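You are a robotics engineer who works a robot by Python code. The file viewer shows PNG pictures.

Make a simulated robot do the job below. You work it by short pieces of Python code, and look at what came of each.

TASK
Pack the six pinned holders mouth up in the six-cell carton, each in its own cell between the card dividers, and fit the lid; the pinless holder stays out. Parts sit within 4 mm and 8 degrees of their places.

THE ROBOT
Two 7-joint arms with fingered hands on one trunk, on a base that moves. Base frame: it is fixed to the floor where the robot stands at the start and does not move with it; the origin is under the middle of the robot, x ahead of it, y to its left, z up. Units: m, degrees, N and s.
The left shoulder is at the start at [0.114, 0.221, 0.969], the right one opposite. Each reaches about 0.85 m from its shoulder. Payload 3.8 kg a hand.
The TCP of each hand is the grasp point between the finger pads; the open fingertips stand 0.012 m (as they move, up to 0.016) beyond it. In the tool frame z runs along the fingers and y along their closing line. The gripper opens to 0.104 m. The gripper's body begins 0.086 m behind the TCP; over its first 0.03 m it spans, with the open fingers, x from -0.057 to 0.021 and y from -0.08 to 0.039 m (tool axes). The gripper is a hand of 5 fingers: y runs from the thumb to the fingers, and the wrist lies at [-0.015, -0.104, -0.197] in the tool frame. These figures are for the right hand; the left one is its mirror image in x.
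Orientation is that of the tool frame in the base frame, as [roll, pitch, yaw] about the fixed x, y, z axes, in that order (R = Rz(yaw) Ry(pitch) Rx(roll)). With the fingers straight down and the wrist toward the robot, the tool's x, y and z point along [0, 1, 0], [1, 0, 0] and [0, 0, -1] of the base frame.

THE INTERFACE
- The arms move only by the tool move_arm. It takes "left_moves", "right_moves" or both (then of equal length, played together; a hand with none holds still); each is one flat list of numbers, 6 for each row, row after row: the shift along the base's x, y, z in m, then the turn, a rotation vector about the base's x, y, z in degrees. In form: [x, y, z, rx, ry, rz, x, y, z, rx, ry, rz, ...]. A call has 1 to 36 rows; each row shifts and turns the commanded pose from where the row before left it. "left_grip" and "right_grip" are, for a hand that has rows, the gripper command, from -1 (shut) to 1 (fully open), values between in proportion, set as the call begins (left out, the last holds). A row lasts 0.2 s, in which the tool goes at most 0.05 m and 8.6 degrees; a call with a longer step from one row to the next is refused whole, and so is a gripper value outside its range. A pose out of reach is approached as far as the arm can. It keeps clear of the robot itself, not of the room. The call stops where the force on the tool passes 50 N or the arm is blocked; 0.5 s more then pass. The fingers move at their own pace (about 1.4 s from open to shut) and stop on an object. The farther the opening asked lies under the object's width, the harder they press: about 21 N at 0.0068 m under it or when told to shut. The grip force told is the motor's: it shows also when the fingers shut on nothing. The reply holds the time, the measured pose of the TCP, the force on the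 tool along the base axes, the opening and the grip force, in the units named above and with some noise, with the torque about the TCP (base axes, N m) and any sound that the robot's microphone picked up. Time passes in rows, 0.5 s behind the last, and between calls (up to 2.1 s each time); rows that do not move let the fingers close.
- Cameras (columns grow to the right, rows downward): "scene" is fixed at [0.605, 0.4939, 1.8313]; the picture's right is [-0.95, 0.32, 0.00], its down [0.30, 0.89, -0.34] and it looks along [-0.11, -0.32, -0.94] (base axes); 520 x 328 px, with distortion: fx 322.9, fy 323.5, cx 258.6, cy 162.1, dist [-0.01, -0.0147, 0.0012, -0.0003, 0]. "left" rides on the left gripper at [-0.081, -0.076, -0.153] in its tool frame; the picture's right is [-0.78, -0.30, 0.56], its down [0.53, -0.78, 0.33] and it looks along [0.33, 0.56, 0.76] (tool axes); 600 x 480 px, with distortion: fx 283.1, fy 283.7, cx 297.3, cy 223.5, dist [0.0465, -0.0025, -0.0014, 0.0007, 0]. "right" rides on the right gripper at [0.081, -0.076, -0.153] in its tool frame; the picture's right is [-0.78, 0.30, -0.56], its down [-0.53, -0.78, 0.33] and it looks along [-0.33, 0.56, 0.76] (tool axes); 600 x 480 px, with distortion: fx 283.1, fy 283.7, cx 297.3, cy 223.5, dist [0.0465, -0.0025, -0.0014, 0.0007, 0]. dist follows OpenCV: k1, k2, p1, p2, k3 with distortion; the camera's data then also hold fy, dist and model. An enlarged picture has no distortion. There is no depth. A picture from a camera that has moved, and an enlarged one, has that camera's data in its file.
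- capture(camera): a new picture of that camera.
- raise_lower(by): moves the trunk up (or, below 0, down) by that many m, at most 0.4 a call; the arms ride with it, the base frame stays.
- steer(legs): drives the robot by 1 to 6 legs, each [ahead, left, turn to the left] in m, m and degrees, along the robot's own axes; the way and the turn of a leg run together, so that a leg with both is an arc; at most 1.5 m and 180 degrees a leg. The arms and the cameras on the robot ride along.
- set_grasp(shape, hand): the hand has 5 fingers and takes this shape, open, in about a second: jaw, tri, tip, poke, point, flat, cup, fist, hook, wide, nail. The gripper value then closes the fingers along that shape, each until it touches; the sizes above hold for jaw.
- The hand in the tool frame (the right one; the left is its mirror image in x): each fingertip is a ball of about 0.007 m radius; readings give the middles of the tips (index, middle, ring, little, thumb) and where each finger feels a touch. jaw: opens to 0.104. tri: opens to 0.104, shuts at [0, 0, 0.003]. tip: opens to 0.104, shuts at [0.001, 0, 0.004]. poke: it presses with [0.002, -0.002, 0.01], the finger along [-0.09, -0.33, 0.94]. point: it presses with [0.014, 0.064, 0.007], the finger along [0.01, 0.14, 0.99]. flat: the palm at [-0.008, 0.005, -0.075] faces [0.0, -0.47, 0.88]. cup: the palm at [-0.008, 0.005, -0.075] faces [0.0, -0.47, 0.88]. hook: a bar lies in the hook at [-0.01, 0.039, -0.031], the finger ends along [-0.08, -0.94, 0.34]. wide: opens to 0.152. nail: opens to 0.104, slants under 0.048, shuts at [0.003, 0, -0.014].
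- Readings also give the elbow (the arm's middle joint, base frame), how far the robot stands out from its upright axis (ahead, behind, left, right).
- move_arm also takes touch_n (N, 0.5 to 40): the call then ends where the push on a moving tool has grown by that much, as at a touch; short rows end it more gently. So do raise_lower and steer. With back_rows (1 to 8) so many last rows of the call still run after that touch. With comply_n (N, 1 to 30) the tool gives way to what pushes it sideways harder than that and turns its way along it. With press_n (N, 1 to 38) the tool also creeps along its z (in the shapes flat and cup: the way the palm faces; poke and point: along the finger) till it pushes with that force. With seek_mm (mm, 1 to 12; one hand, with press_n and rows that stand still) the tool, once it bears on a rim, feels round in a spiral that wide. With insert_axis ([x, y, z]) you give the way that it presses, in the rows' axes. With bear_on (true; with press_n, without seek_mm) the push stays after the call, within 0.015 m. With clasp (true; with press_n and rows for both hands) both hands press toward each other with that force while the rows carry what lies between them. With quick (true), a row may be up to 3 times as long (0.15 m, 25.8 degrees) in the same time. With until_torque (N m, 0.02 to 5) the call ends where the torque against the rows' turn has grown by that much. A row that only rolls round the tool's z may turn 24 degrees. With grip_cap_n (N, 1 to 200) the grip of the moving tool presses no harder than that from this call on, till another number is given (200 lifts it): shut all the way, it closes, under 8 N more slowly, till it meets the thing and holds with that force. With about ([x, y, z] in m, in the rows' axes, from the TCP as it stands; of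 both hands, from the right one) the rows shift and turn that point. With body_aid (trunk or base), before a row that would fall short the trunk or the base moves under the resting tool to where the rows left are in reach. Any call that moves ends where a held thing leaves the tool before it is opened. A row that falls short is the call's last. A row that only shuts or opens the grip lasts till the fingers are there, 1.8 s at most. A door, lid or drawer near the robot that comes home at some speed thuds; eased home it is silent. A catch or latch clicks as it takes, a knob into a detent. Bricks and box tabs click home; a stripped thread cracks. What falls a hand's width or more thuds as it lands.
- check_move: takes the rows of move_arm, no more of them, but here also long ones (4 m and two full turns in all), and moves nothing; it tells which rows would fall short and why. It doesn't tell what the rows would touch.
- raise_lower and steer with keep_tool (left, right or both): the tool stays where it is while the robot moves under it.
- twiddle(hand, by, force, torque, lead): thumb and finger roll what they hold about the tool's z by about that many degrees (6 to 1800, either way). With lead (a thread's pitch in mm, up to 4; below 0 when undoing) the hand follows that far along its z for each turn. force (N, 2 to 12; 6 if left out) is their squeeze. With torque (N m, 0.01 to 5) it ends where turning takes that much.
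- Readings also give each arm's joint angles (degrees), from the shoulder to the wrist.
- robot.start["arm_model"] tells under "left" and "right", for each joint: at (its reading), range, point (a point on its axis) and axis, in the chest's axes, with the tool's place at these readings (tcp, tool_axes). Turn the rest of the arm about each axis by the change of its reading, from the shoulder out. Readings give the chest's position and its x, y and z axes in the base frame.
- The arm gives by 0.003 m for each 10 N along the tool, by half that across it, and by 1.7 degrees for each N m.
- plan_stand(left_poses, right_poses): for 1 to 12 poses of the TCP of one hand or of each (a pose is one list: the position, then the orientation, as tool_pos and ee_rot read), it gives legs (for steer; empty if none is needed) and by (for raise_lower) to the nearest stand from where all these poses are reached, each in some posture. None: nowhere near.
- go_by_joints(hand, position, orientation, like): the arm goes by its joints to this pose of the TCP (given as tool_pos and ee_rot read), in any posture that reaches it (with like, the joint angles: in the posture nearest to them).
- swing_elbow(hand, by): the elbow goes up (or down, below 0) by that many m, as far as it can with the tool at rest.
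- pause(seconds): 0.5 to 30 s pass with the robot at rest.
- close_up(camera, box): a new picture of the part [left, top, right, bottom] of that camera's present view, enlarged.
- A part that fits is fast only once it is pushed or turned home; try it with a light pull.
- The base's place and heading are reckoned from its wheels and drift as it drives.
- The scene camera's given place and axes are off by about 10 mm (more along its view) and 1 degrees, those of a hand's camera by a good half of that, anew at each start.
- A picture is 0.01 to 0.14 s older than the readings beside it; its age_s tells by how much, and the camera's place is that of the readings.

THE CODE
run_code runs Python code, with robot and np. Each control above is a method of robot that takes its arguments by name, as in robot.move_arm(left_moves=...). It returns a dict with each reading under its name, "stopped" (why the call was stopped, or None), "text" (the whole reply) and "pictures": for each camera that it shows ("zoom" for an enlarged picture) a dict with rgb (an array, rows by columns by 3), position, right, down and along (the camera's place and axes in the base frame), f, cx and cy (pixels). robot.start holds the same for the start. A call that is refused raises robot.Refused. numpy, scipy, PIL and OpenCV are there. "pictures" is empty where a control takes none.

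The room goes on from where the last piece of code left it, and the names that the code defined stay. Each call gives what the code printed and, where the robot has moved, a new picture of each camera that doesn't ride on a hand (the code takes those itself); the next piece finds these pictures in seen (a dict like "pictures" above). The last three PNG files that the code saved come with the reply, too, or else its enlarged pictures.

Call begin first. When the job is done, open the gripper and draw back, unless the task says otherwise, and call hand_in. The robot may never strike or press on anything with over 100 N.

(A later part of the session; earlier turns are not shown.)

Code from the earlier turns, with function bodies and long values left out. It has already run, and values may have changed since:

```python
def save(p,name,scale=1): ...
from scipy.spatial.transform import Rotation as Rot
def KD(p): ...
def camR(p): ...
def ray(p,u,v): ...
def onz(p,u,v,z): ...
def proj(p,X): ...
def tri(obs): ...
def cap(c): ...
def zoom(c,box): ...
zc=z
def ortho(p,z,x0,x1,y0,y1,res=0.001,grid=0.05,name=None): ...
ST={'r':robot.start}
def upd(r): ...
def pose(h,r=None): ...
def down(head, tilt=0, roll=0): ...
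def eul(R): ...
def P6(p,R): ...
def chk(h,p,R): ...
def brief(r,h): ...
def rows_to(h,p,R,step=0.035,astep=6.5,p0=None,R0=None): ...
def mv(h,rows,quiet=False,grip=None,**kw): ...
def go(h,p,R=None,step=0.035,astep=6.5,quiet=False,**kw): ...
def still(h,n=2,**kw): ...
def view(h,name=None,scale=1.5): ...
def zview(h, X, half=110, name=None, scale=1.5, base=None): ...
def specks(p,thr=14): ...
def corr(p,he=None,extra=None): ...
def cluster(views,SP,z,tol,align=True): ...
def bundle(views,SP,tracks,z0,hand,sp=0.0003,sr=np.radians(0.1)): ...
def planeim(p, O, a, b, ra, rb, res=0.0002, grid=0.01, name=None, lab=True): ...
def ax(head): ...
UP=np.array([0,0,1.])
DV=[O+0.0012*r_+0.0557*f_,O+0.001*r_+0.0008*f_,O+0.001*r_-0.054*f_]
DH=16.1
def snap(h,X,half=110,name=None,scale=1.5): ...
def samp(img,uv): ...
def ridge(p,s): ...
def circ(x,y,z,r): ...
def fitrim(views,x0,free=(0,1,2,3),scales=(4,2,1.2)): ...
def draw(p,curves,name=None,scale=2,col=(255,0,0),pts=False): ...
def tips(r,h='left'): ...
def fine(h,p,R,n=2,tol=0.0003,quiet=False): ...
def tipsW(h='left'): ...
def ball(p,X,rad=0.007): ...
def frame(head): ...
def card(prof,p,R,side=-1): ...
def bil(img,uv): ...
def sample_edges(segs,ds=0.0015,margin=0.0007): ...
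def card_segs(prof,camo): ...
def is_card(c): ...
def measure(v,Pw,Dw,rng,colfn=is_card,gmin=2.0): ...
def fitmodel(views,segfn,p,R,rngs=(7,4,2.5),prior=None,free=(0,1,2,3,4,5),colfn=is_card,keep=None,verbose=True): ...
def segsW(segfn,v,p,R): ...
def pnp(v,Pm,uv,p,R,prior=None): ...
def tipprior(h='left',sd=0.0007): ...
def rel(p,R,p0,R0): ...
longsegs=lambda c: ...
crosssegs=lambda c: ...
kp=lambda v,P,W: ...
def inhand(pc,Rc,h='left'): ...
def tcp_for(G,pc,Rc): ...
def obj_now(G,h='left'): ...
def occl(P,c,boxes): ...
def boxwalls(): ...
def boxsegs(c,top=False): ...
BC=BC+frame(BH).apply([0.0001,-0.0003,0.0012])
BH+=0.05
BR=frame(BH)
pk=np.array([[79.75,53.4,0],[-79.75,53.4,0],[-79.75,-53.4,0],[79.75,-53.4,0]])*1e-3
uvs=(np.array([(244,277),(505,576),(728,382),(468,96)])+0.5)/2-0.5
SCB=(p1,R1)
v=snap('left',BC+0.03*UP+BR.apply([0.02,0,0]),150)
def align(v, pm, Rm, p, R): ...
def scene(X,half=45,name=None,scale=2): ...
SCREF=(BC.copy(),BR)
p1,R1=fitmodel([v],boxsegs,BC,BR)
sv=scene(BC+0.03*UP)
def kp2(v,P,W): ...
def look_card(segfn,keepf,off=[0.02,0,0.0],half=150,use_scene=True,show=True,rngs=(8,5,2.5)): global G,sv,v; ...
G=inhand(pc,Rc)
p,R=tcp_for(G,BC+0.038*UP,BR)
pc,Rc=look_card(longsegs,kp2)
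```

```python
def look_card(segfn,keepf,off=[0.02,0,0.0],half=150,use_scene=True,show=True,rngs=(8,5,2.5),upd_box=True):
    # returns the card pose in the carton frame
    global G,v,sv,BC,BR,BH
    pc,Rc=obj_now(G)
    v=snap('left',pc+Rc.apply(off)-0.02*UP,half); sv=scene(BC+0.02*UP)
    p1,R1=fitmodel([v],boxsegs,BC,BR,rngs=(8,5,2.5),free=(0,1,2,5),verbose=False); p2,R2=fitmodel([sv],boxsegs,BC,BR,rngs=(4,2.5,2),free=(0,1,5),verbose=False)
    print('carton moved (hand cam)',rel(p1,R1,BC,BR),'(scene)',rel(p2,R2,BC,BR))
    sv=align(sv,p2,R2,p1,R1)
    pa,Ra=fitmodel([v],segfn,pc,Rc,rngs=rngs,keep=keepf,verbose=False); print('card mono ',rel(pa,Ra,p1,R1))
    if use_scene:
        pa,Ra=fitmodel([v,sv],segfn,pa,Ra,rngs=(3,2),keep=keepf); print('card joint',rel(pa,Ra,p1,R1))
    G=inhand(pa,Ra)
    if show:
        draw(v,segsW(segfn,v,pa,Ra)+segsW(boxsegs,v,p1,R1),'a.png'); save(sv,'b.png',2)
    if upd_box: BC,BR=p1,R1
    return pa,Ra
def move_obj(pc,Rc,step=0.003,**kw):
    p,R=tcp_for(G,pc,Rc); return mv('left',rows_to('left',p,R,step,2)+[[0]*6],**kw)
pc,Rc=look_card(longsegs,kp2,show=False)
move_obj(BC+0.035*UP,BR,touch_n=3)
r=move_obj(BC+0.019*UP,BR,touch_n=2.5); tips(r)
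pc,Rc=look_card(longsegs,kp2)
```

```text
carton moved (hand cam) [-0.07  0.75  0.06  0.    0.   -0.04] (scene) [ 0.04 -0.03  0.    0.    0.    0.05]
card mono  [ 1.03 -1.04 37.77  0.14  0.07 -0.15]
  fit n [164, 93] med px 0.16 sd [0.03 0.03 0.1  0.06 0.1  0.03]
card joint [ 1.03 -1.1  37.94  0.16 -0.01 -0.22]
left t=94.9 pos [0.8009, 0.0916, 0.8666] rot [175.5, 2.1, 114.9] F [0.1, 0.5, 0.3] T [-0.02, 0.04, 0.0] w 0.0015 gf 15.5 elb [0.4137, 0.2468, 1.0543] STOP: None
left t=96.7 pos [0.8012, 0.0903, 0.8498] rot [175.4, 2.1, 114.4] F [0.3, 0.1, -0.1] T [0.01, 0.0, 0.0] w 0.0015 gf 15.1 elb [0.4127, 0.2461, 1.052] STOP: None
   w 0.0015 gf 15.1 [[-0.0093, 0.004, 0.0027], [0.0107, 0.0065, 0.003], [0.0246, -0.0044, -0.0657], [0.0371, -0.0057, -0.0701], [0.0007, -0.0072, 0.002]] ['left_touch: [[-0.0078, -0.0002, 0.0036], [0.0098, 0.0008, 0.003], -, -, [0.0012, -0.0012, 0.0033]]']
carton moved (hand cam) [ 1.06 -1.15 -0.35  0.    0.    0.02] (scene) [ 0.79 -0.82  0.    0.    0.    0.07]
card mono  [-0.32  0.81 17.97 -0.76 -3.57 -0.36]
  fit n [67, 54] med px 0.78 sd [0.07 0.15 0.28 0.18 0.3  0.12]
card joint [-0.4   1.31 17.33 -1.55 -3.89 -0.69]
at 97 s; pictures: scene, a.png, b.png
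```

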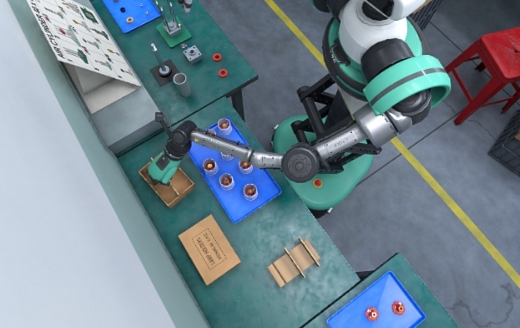

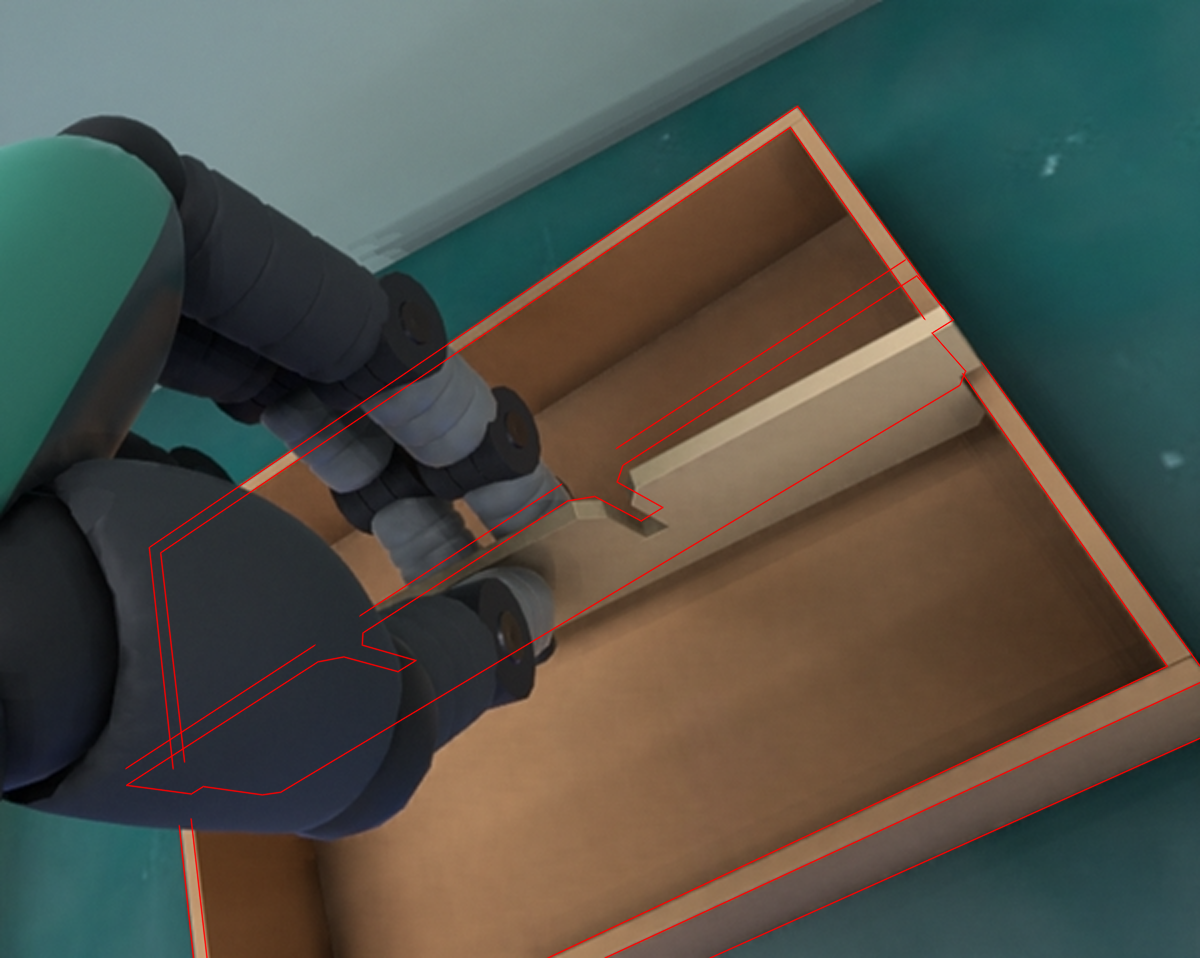

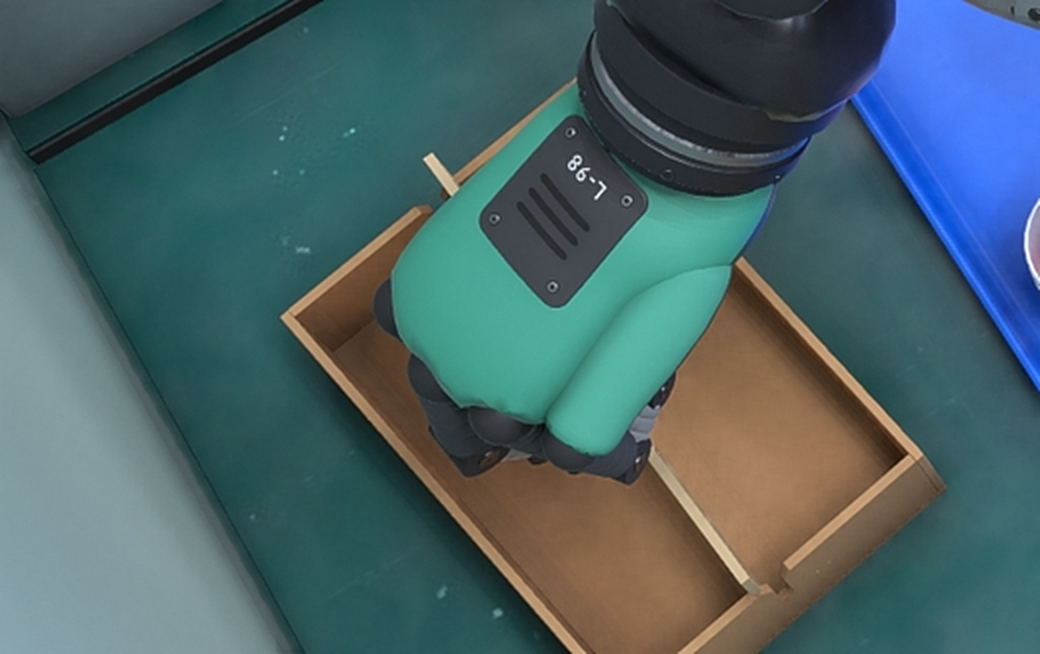

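```python
def multi(views,segfn,p,R,keepf,yaws=(-6,-3,0,3,6),dys=(0,),rngs=(8,5,2.5)):
    best=None
    for y in yaws:
      for dy in dys:
        try: p2,R2=fitmodel(views,segfn,p+R.apply([0,dy,0]),R*Rot.from_euler('z',y,degrees=True),rngs=rngs,keep=keepf,verbose=False)
        except Exception as e: continue
        sc=0
        for v_ in views:
            P,D=sample_edges(segfn(R2.inv().apply(v_['position']-p2))); W=p2+R2.apply(P)
            q,n,ok=measure(v_,W,R2.apply(D),2.5); ok&=keepf(v_,P,W); sc+=(ok&(np.linalg.norm(q-proj(v_,W),axis=1)<1)).sum()
        if best is None or sc>best[0]: best=(sc,p2,R2)
    print('  inliers',best[0]); return best[1],best[2]
def kp3(v,P,W):
    if v.get('hand')=='left': return (P[:,0]>0.005)
    return ((P[:,0]<-0.036)|(P[:,0]>0.07))&(P[:,2]>-0.016)
pc,Rc=multi([v],longsegs,BC+0.019*UP,BR,kp3); print(rel(pc,Rc,BC,BR))
pc,Rc=fitmodel([v,sv],longsegs,pc,Rc,rngs=(3,2),keep=kp3); print(rel(pc,Rc,BC,BR)); G=inhand(pc,Rc)
draw(v,segsW(longsegs,v,pc,Rc),'a.png'); draw(sv,segsW(longsegs,sv,pc,Rc),'b.png',2);
```

```text
inliers 158
[ 0.14 -0.72 18.05  0.57 -2.46 -4.85]
  fit n [164, 93] med px 0.12 sd [0.04 0.03 0.1  0.06 0.1  0.03]
[ 0.16 -0.74 18.07  0.54 -2.09 -4.64]
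at 97 s; pictures: a.png, b.png
```

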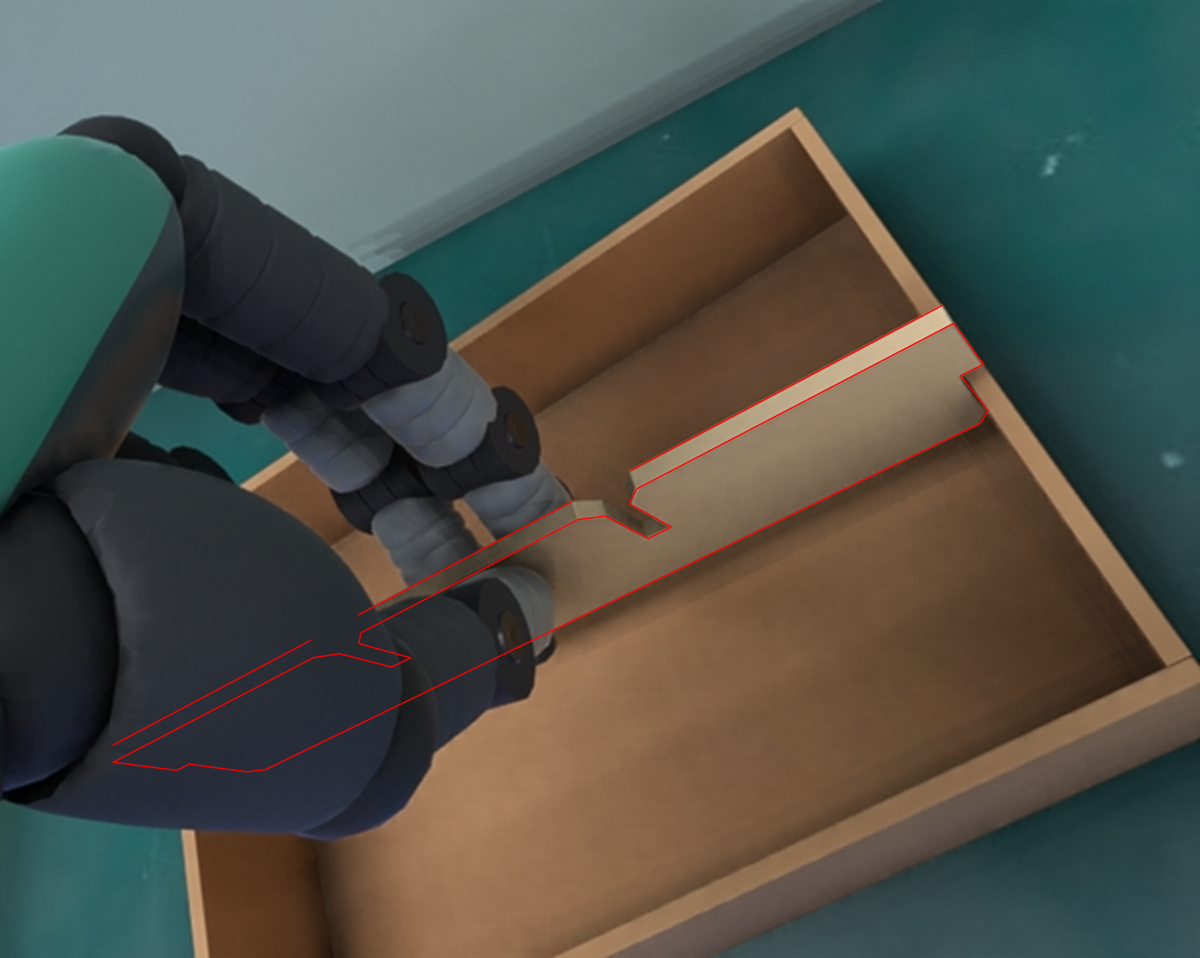

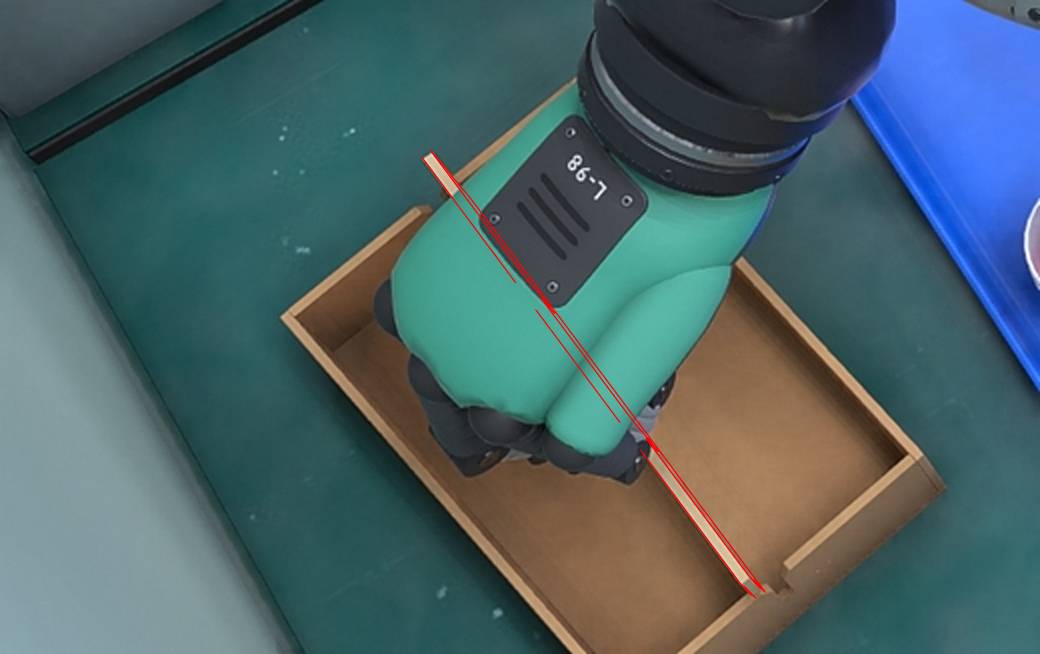

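```python
def look_card(segfn,keepf,off=[0.02,0,0.0],half=150,use_scene=True,show=True,yaws=(-6,-3,0,3,6)):
    global G,v,sv,BC,BR,BH
    pc,Rc=obj_now(G)
    v=snap('left',pc+Rc.apply(off)-0.02*UP,half); sv=scene(BC+0.02*UP)
    p1,R1=fitmodel([v],boxsegs,BC,BR,rngs=(8,5,2.5),free=(0,1,2,5),verbose=False); p2,R2=fitmodel([sv],boxsegs,BC,BR,rngs=(4,2.5,2),free=(0,1,5),verbose=False)
    print('carton moved (hand cam)',rel(p1,R1,BC,BR),'(scene, total)',rel(p2,R2,*SCREF))
    sv=align(sv,p2,R2,p1,R1)
    pa,Ra=multi([v],segfn,pc,Rc,keepf,yaws); print('card mono ',rel(pa,Ra,p1,R1))
    if use_scene:
        pa,Ra=fitmodel([v,sv],segfn,pa,Ra,rngs=(3,2),keep=keepf); print('card joint',rel(pa,Ra,p1,R1))
    G=inhand(pa,Ra)
    if show:
        draw(v,segsW(segfn,v,pa,Ra),'a.png'); save(sv,'b.png',2)
    BC,BR=p1,R1
    return pa,Ra
r=move_obj(BC+0.0205*UP,BR*Rot.from_euler('z',-3,degrees=True),quiet=True)
r=move_obj(BC+0.019*UP,BR); tips(r)
pc,Rc=look_card(longsegs,kp3)
```

```text
left t=98.2 pos [0.8011, 0.092, 0.8511] rot [175.9, -0.1, 118.7] F [-0.6, 0.4, 0.4] T [-0.04, 0.0, -0.02] w 0.0015 gf 14.6 elb [0.4171, 0.2274, 1.0597] STOP: None
   w 0.0015 gf 14.6 [[-0.0082, 0.0048, 0.0035], [0.0107, 0.0065, 0.003], [0.0246, -0.0044, -0.0657], [0.0371, -0.0057, -0.0701], [0.0006, -0.0079, 0.0017]] ['left_touch: [[-0.0075, -0.0003, 0.0028], [0.01, 0.0017, 0.0031], -, -, [0.0005, -0.0016, 0.0028]]']
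carton moved (hand cam) [ 0.71 -0.29  1.17  0.    0.    0.08] (scene, total) [ 0.35 -0.18 -0.29  0.    0.    0.12]
  inliers 161
card mono  [ 0.04  0.21 19.08  0.05 -0.02 -0.24]
  fit n [164, 92] med px 0.12 sd [0.04 0.03 0.1  0.06 0.1  0.03]
card joint [ 0.14 -0.01 19.5   0.1   0.22 -0.11]
at 98 s; pictures: scene, a.png, b.png
```

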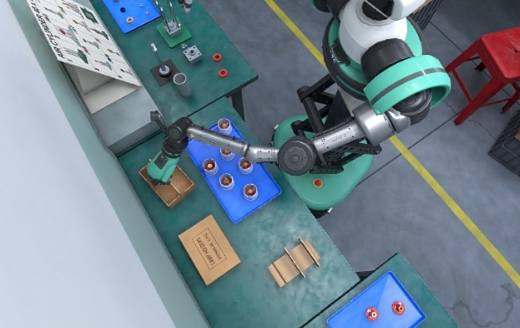

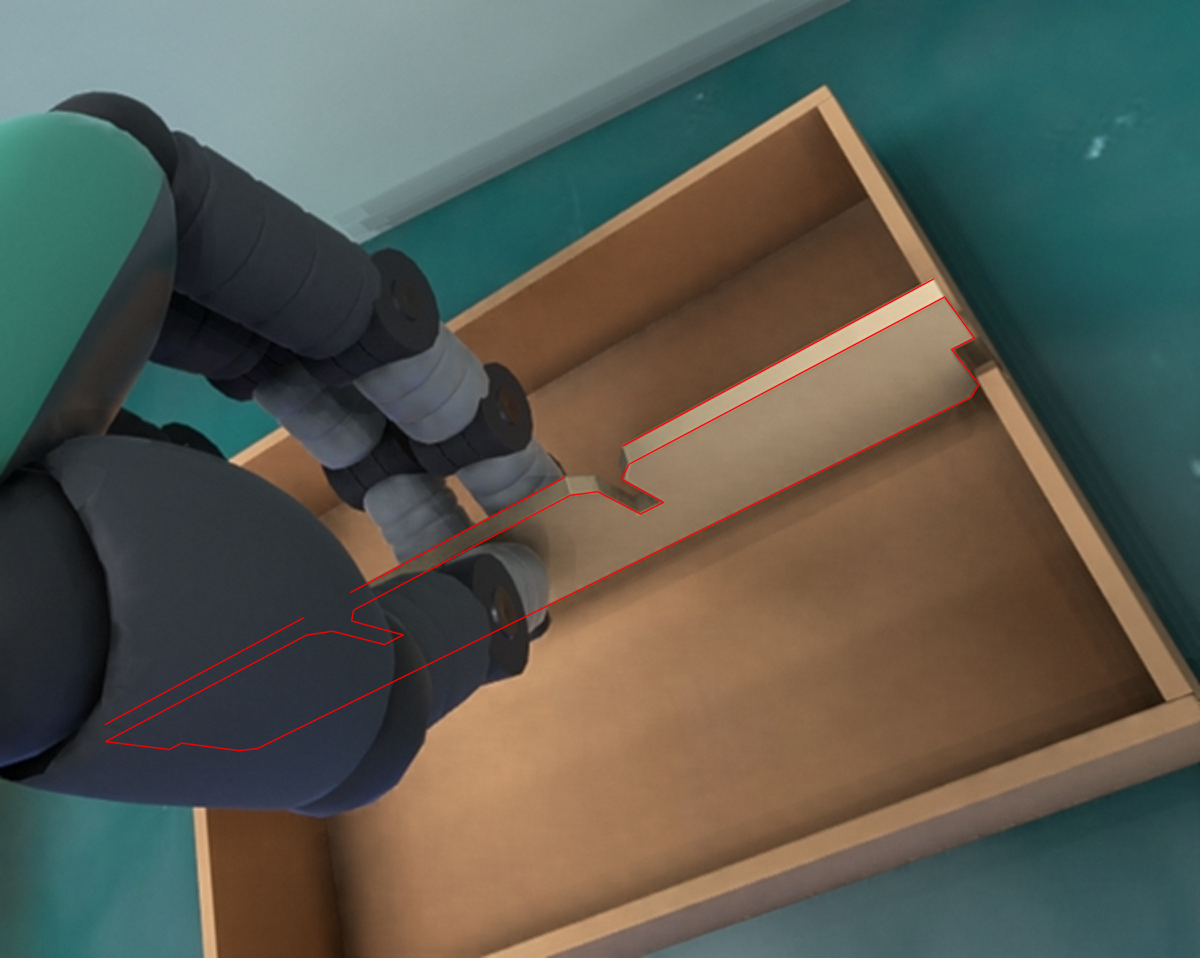

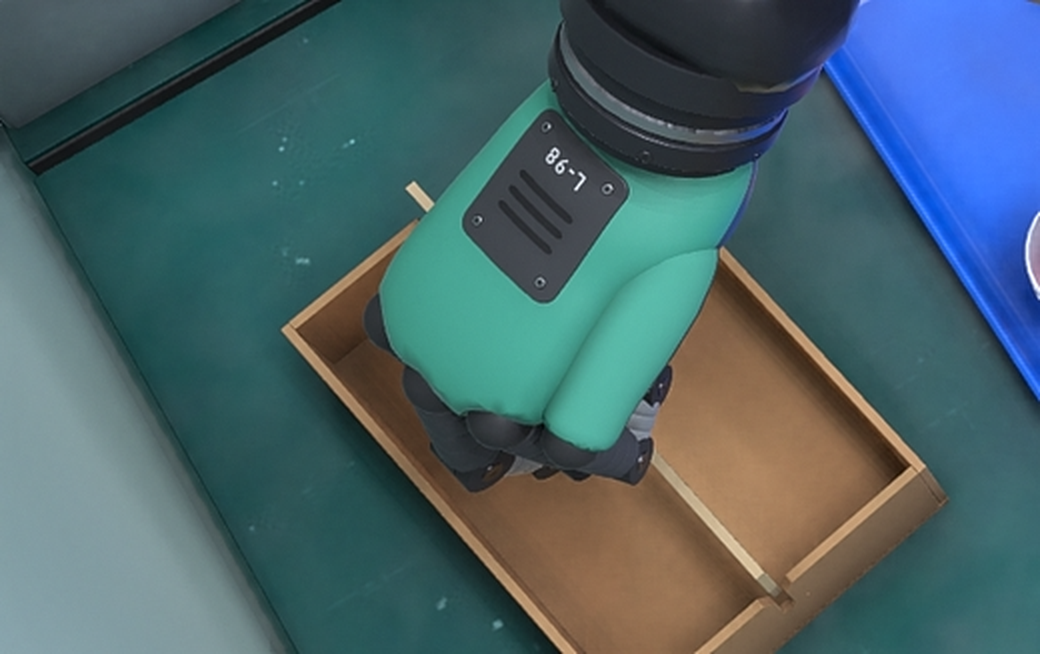

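```python
r=mv('left',[[0,0,-0.003,0,0,0]]*4+[[0]*6],touch_n=3); tips(r)
pc,Rc=look_card(longsegs,kp3,show=False)
if abs(rel(pc,Rc,BC,BR)[5])<1.2 and not r['stopped']:
    r=mv('left',[[0,0,-0.0015,0,0,0]]*6+[[0]*6],touch_n=2.5); tips(r)
pc,Rc=look_card(longsegs,kp3)
```

```text
left t=99.5 pos [0.802, 0.0926, 0.8389] rot [175.9, -0.1, 118.6] F [0.5, 0.4, 0.3] T [0.03, 0.0, 0.0] w 0.0008 gf 15.2 elb [0.4144, 0.2285, 1.0555] STOP: None
   w 0.0008 gf 15.2 [[-0.0077, 0.0051, 0.0034], [0.0099, 0.0053, 0.0027], [0.0246, -0.0044, -0.0657], [0.0371, -0.0057, -0.0701], [0.0006, -0.0079, 0.0017]] ['left_touch: [[-0.0078, 0.0001, 0.004], [0.0095, 0.0009, 0.002], -, -, [-0.0003, -0.0027, 0.0027]]']
carton moved (hand cam) [-2.32  1.25 -1.3   0.    0.    0.38] (scene, total) [1.67 0.42 0.88 0.   0.   0.58]
  inliers 152
card mono  [ 1.75 -1.29 10.52  0.8   0.89 -0.17]
  fit n [155, 77] med px 0.12 sd [0.05 0.07 0.16 0.07 0.16 0.07]
card joint [ 1.55 -0.88  9.71  0.68  0.41 -0.41]
left t=101.1 pos [0.8018, 0.0926, 0.8306] rot [175.9, -0.1, 118.6] F [1.1, 0.1, 1.1] T [0.01, -0.03, 0.0] w 0.0008 gf 15.0 elb [0.4149, 0.2236, 1.053] STOP: None
   w 0.0008 gf 15.0 [[-0.0077, 0.0051, 0.0034], [0.0099, 0.0053, 0.0027], [0.0246, -0.0044, -0.0657], [0.0371, -0.0057, -0.0701], [0.0006, -0.0079, 0.0017]] ['left_touch: [[-0.008, -0.0009, 0.003], [0.0096, 0.0014, 0.0032], -, -, [0.0001, -0.0016, 0.0032]]']
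carton moved (hand cam) [ 0.42 -0.55  0.91  0.    0.    0.14] (scene, total) [-0.66  0.51 -0.42  0.    0.    0.79]
  inliers 139
card mono  [ 0.46 -1.49 -1.41  2.21  2.75  1.87]
  fit n [158, 78] med px 0.31 sd [0.05 0.04 0.12 0.08 0.12 0.03]
card joint [ 0.39 -1.77 -0.9   2.69  2.1   1.52]
at 101 s; pictures: scene, a.png, b.png
```

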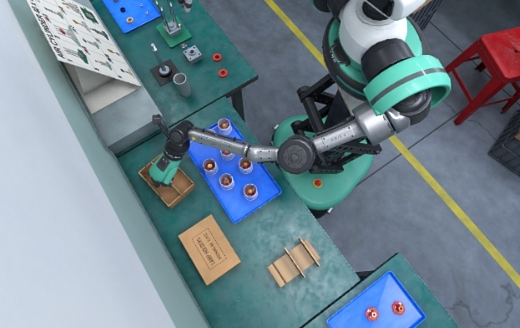

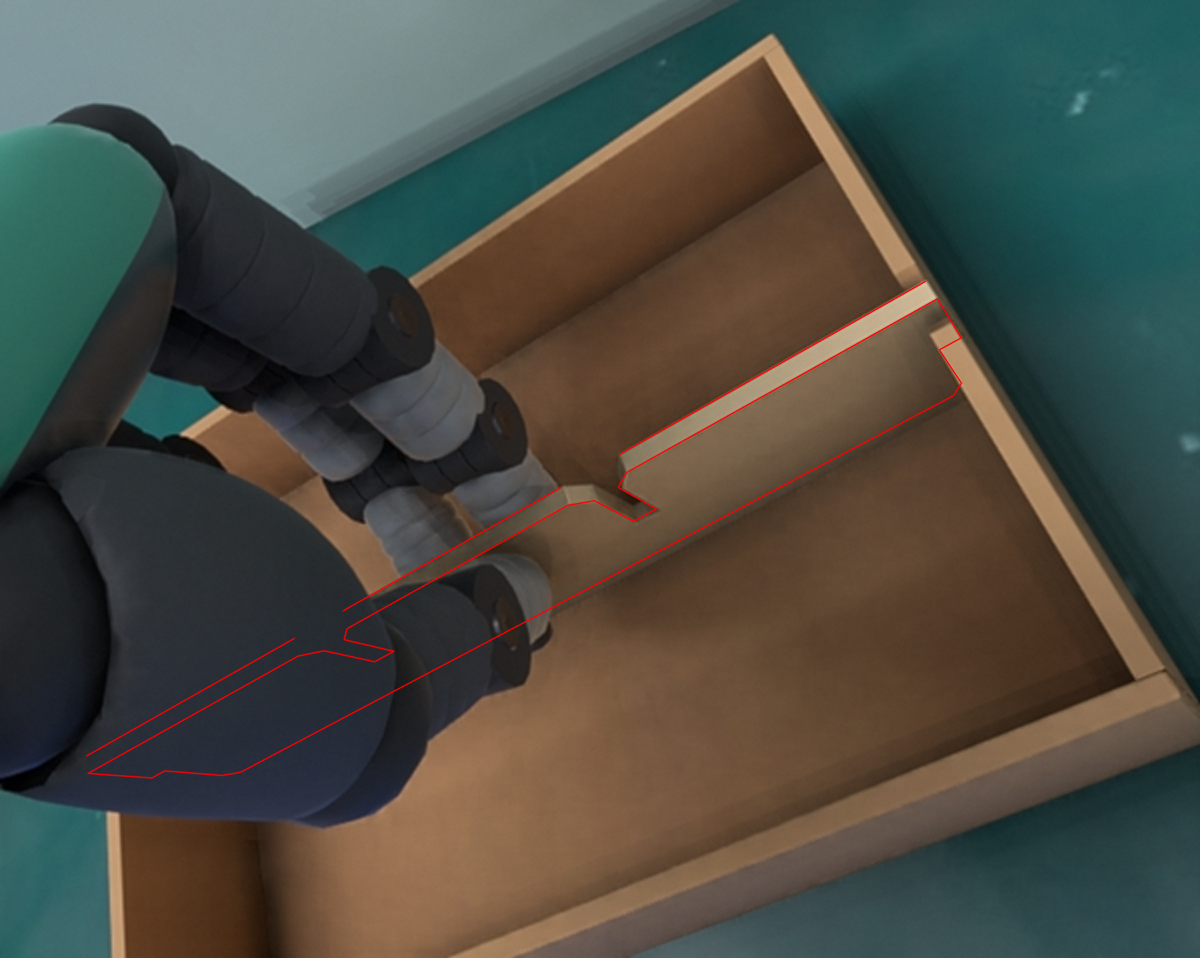

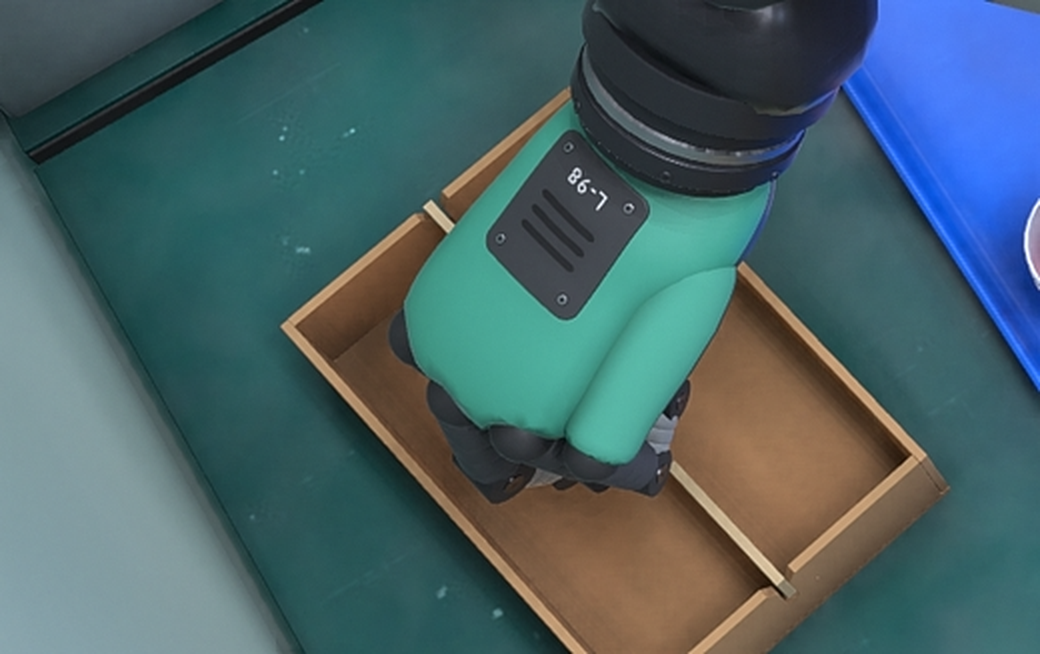

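```python
r=mv('left',[[0,0,-0.0008,0,0,0]]*4+[[0]*6],touch_n=2.5); tips(r)
r=still('left',1,grip=-0.6); tips(r)
r=mv('left',[[0,0,0.005,0,0,0]]*4+[[0,0,0.02,0,0,0]]*3+[[0]*6])
go('left',[0.765,0.16,0.95],down(-20),quiet=True); still('left',2)
def look_box(half=120,name='a.png',extra=None,h='left'):
    global v,sv,BC,BR
    v=snap(h,BC,half); sv=scene(BC,45,'b.png')
    p1,R1=fitmodel([v],boxsegs,BC,BR,rngs=(10,6,4,2.5),free=(0,1,2,5)); print('carton',rel(p1,R1,BC,BR),p1); BC,BR=p1,R1
    if name: draw(v,segsW(boxsegs,v,BC,BR)+(extra(v) if extra else []),name)
look_box(extra=lambda v:segsW(longsegs,v,BC,BR))
```

```text
left t=102.4 pos [0.802, 0.0925, 0.8306] rot [175.9, -0.1, 118.6] F [-0.5, -0.1, 0.4] T [-0.01, -0.03, 0.0] w 0.0008 gf 15.1 elb [0.4123, 0.2207, 1.0566] STOP: stopped in row 4 (left hand): the force on the tool changed by as much as was asked; the commanded pose now lies on the row's line, as far along as the tool got
   w 0.0008 gf 15.1 [[-0.0077, 0.0051, 0.0034], [0.0099, 0.0053, 0.0027], [0.0246, -0.0044, -0.0657], [0.0371, -0.0057, -0.0701], [0.0006, -0.0079, 0.0017]] ['left_touch: [[-0.0082, -0.0002, 0.003], [0.0099, 0.0009, 0.0034], -, -, [-0.0003, -0.0024, 0.0028]]']
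left t=104.0 pos [0.8022, 0.093, 0.8303] rot [175.9, -0.1, 118.6] F [0.6, 0.2, -0.3] T [0.0, 0.02, 0.0] w 0.0223 gf 0.0 elb [0.413, 0.2204, 1.0554] STOP: None
   w 0.0223 gf 0.0 [[-0.0082, 0.017, 0.0035], [0.0084, 0.0168, 0.0036], [0.0254, -0.0073, -0.0551], [0.0357, -0.008, -0.0618], [-0.0003, -0.0177, 0.0025]] []
left t=105.8 pos [0.8035, 0.0899, 0.9107] rot [175.9, -0.1, 118.6] F [-0.4, -0.5, -0.6] T [0.0, 0.0, -0.02] w 0.0225 gf 0.0 elb [0.4241, 0.2365, 1.0783] STOP: None
left t=108.5 pos [0.765, 0.1628, 0.9492] rot [180.0, -0.1, 70.1] F [-0.1, 0.5, 0.0] T [-0.01, 0.0, 0.03] w 0.0225 gf 0.1 elb [0.3865, 0.3609, 1.0784] STOP: None
  fit n [718] med px 0.23 sd [0.02 0.01 0.04 0.01]
carton [-0.57  0.59  0.06  0.    0.    0.16] [0.801  0.0946 0.8385]
at 109 s; pictures: scene, b.png, a.png
```

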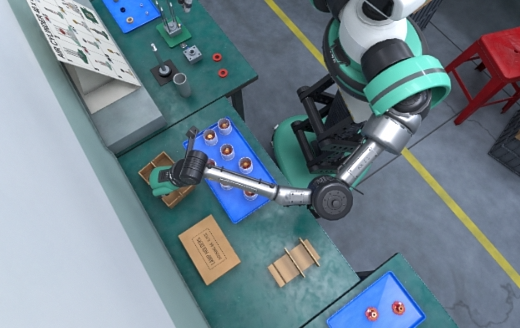

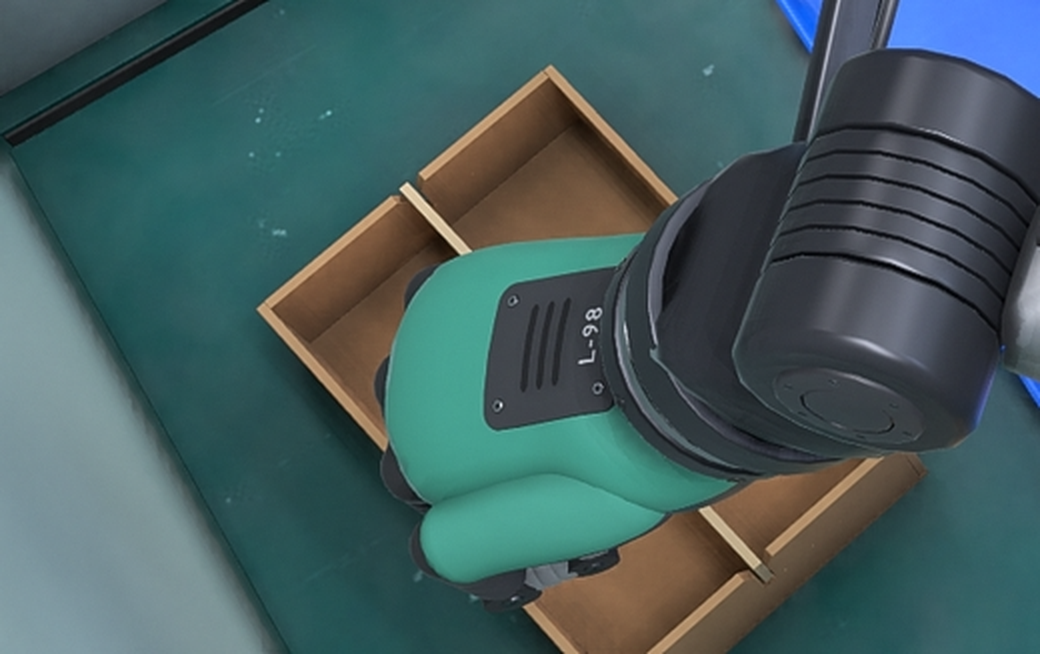

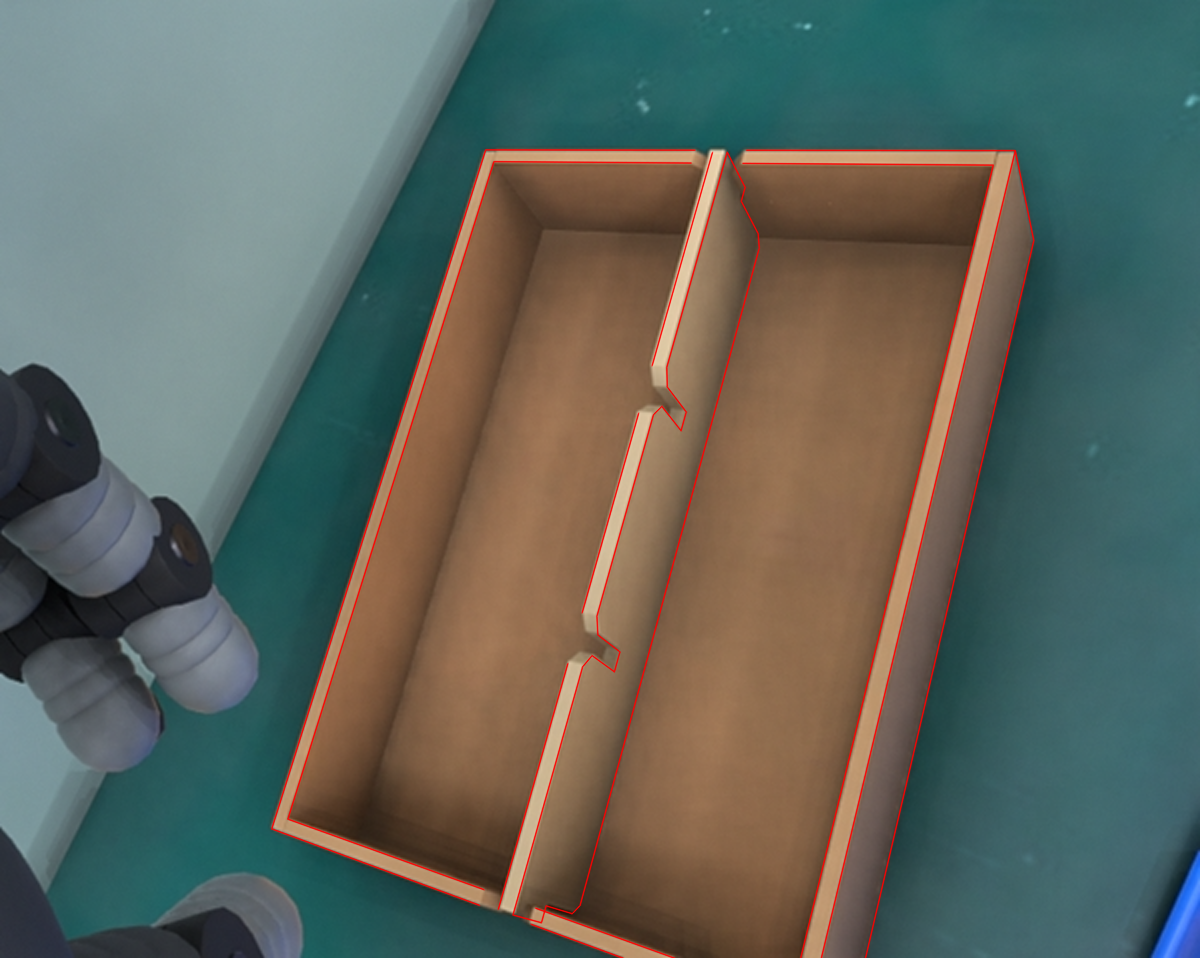

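```python
go('left',[0.66,0.32,0.96],down(0),quiet=True)
still('left',1,grip=-0.55,quiet=True)
def hover_card(i,offs=-0.025):
    global v
    tg=DV[i]+frame(DH).apply([offs,0,0])
    print(chk('left',tg+0.04*UP,down(DH)))
    go('left',tg+0.07*UP,down(DH),quiet=True); go('left',tg+0.035*UP,down(DH),step=0.015,quiet=True); fine('left',tg+0.035*UP,down(DH),n=1)
    v=snap('left',DV[i]+0.0*UP,130)
    pc,Rc=fitmodel([v],crosssegs,DV[i],frame(DH),keep=lambda v,P,W:(P[:,0]>-0.02)&((P[:,2]>-0.02)|(P[:,0]>0.035)),free=(0,1,2,5))
    print(rel(pc,Rc,DV[i],frame(DH))); T=tipsW()
    draw(v,segsW(crosssegs,v,pc,Rc)+[ball(v,T[i]) for i in (0,1,4)],'a.png')
    return pc,Rc
pc,Rc=hover_card(1)
```

```text
every row is in reach
left t=114.6 pos [0.4871, 0.4969, 0.8785] rot [179.8, 0.4, 106.1] F [-0.5, -0.1, -0.5] T [0.01, -0.02, 0.02] w 0.0249 gf 0.0 elb [0.1049, 0.5017, 1.2519] STOP: None
  fit n [126] med px 0.07 sd [0.04 0.12 0.33 0.04]
[ 0.57 -0.66  1.29  0.    0.    0.01]
at 115 s; pictures: scene, a.png
```

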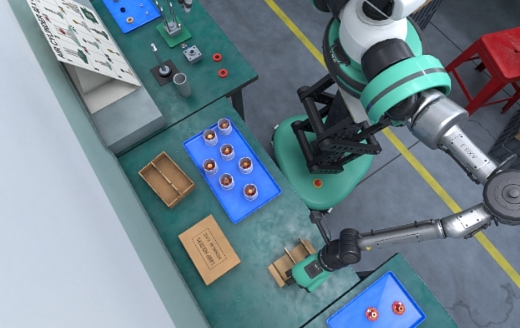

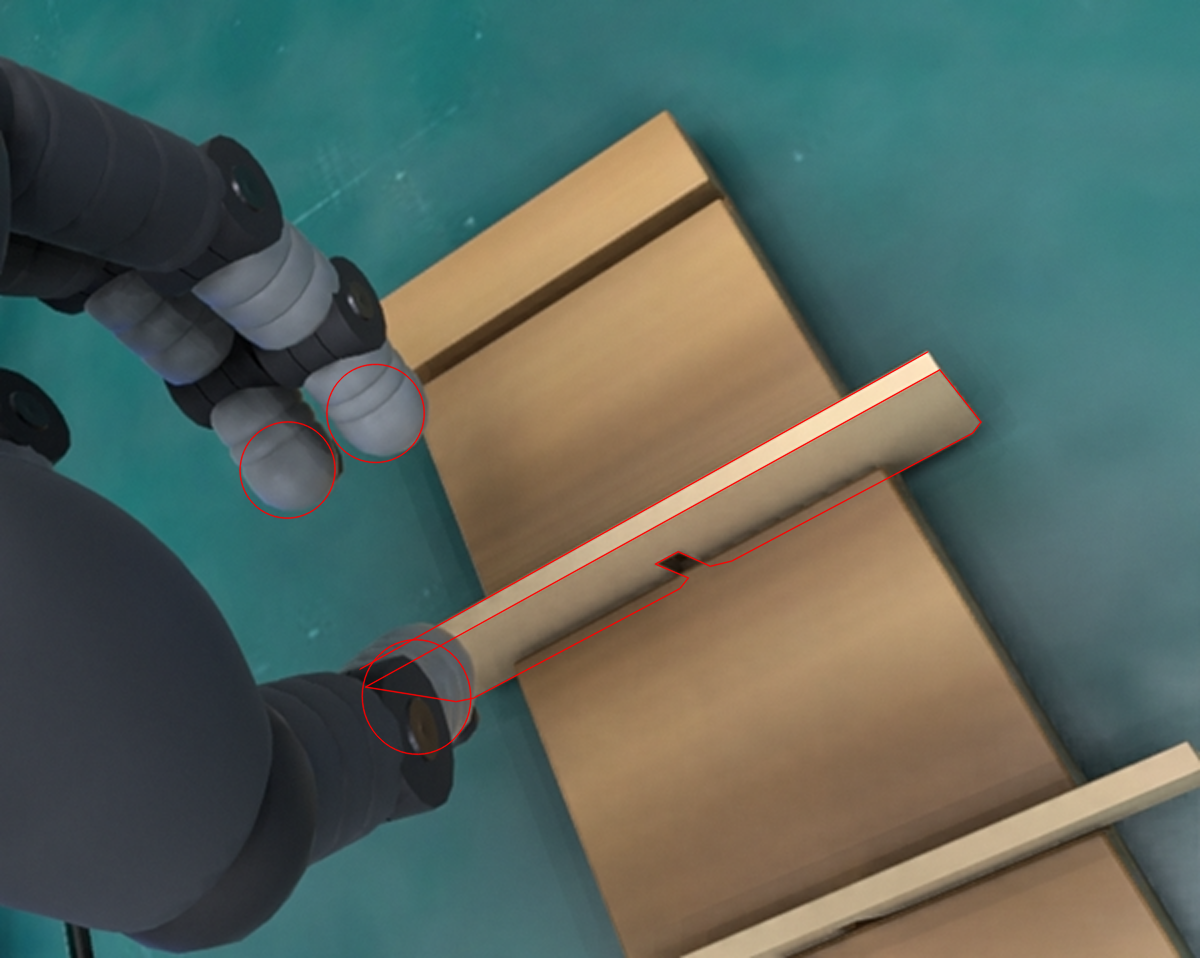

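```python
def grab_card(i,offs=-0.026,cap_n=200):
    global G,v
    tg=DV[i]+frame(DH).apply([offs,-0.0005,-0.006])
    r=go('left',tg,down(DH),step=0.01,touch_n=4,quiet=True)
    fine('left',tg,down(DH),n=1)
    r=still('left',1,grip=-0.8,grip_cap_n=cap_n,quiet=True); tips(r)
    r=still('left',3,grip=-1,grip_cap_n=cap_n,quiet=True); tips(r)
    G=inhand(DV[i],frame(DH))
    r=mv('left',[[0,0,0.002,0,0,0]]*4+[[0,0,0.004,0,0,0]]*4+[[0,0,0.01,0,0,0]]*3+[[0]*6]*2); tips(r)
    return fit_inhand()
kpc=lambda v,P,W:P[:,0]>-0.016
def fit_inhand():
    global G,v
    pc,Rc=obj_now(G); v=snap('left',pc+Rc.apply([0,0,-0.015]),110)
    pc,Rc=multi([v],crosssegs,pc,Rc,kpc,yaws=(-6,-3,0,3,6),dys=(0,0.002),rngs=(14,8,5,2.5))
    G=inhand(pc,Rc); pt,Rt=pose('left'); print('in hand',rel(pc,Rc,pt,Rt*Rot.from_euler('y',180,degrees=True)),tipprior()(pc,Rc)*0.7)
    draw(v,segsW(crosssegs,v,pc,Rc),'a.png'); return pc,Rc
pc,Rc=grab_card(1)
```

```text
left t=117.3 pos [0.4849, 0.4961, 0.8354] rot [-179.7, 0.0, 106.1] F [0.6, -0.2, 0.7] T [0.0, -0.02, -0.01] w 0.0249 gf 0.1 elb [0.1171, 0.5087, 1.2304] STOP: None
left t=119.3 pos [0.4854, 0.4961, 0.8356] rot [179.9, 0.0, 106.1] F [-0.5, 0.0, 0.6] T [0.0, 0.05, -0.01] w 0.0091 gf 0.0 elb [0.1171, 0.5087, 1.2304] STOP: stopped in row 1 (left hand): the held thing left the tool; the commanded pose is now the measured one
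   w 0.0091 gf 0.0 [[-0.0092, 0.0125, 0.0041], [0.0092, 0.0115, 0.0037], [0.0248, -0.0067, -0.055], [0.0362, -0.0087, -0.0622], [0.0001, -0.0141, 0.0024]] []
   w 0.0004 gf 21.3 [[-0.0081, 0.0077, 0.0041], [0.0092, 0.0068, 0.0036], [0.0243, -0.0077, -0.0611], [0.0359, -0.0075, -0.0659], [0.0004, -0.0065, 0.003]] ['left_touch: [[-0.0085, 0.0018, 0.003], [0.0093, 0.0021, 0.0022], -, -, [0.0008, -0.0003, 0.0024]]']
left t=123.4 pos [0.4853, 0.4945, 0.8908] rot [179.9, 0.0, 106.1] F [0.0, 1.1, 1.1] T [0.0, 0.01, -0.03] w 0.0004 gf 20.8 elb [0.1022, 0.4977, 1.2636] STOP: None
   w 0.0004 gf 20.8 [[-0.0067, 0.0069, 0.0042], [0.0092, 0.0068, 0.0036], [0.0254, -0.0042, -0.0658], [0.0372, -0.0065, -0.0711], [0.0008, -0.0045, 0.0025]] ['left_touch: [[-0.0063, 0.003, 0.0034], [0.0101, 0.0018, 0.0031], -, -, [0.0006, -0.0008, 0.0028]]']
  inliers 157
in hand [21.48  4.32  6.2  -5.4   0.71  2.1 ] [-1.4074]
at 123 s; pictures: scene, a.png
```

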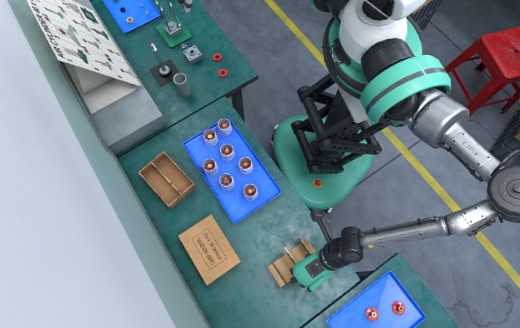

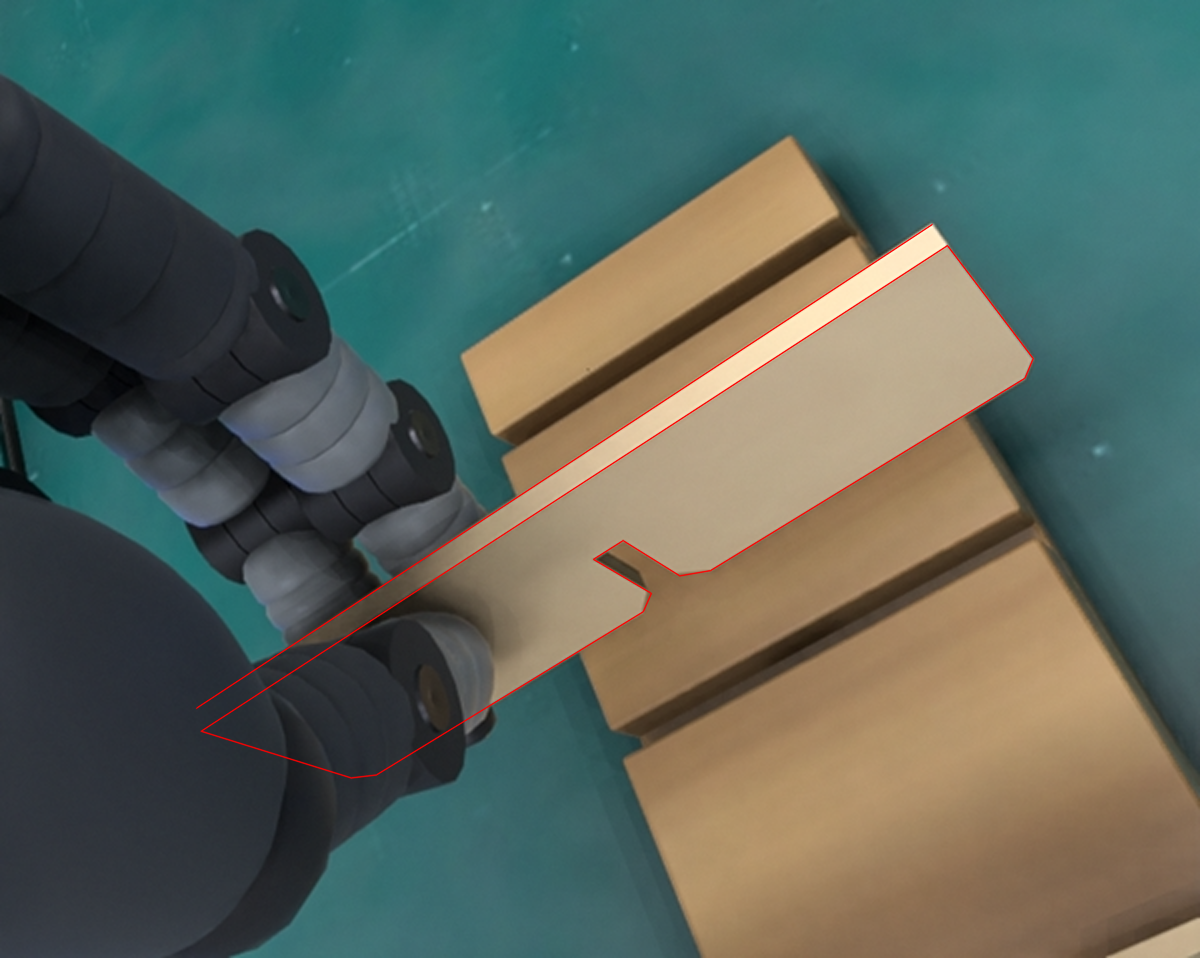

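```python
go('left',[0.52,0.48,0.93],None,step=0.02,quiet=True)
go('left',[0.70,0.25,0.94],down(-35),step=0.03,astep=5)
r=upd(robot.raise_lower(by=-0.16,keep_tool='left')); brief(r,'left'); print(r['chest position'],r['right_tool_pos']); tips(r)
def slot(s): return BC+BR.apply([s*0.0261,0,0]),BR*Rot.from_euler('z',-90,degrees=True)
for s in (1,-1):
  for dz in (0.05,0):
    p,R=tcp_for(G,slot(s)[0]+dz*UP,slot(s)[1]); print(p,chk('left',p,R))
```

```text
left t=127.6 pos [0.7001, 0.25, 0.9393] rot [179.7, -0.1, 55.0] F [0.5, -0.1, -0.1] T [0.02, -0.01, 0.01] w 0.0002 gf 21.2 elb [0.3205, 0.4379, 1.0752] STOP: None
left t=130.7 pos [0.6992, 0.25, 0.9405] rot [179.7, -0.1, 55.0] F [0.5, 0.6, 0.3] T [0.0, 0.01, 0.02] w 0.0003 gf 21.5 elb [0.3858, 0.451, 0.9456] STOP: None
[0.1714, -0.0004, 1.0039] [0.5229, -0.1018, 1.1353]
   w 0.0003 gf 21.5 [[-0.0067, 0.0069, 0.0042], [0.0121, 0.0067, 0.0026], [0.0254, -0.0042, -0.0658], [0.0372, -0.0065, -0.0711], [0.0022, -0.0054, 0.0019]] ['left_touch: [[-0.0061, 0.0028, 0.0029], [0.0115, 0.0026, 0.0028], -, -, [0.0014, -0.0011, 0.0032]]']
[0.8306 0.0834 0.8817] every row is in reach
[0.8306 0.0834 0.8317] every row is in reach
[0.8073 0.1301 0.8817] every row is in reach
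[0.8073 0.1301 0.8317] every row is in reach
at 131 s; pictures: scene
```

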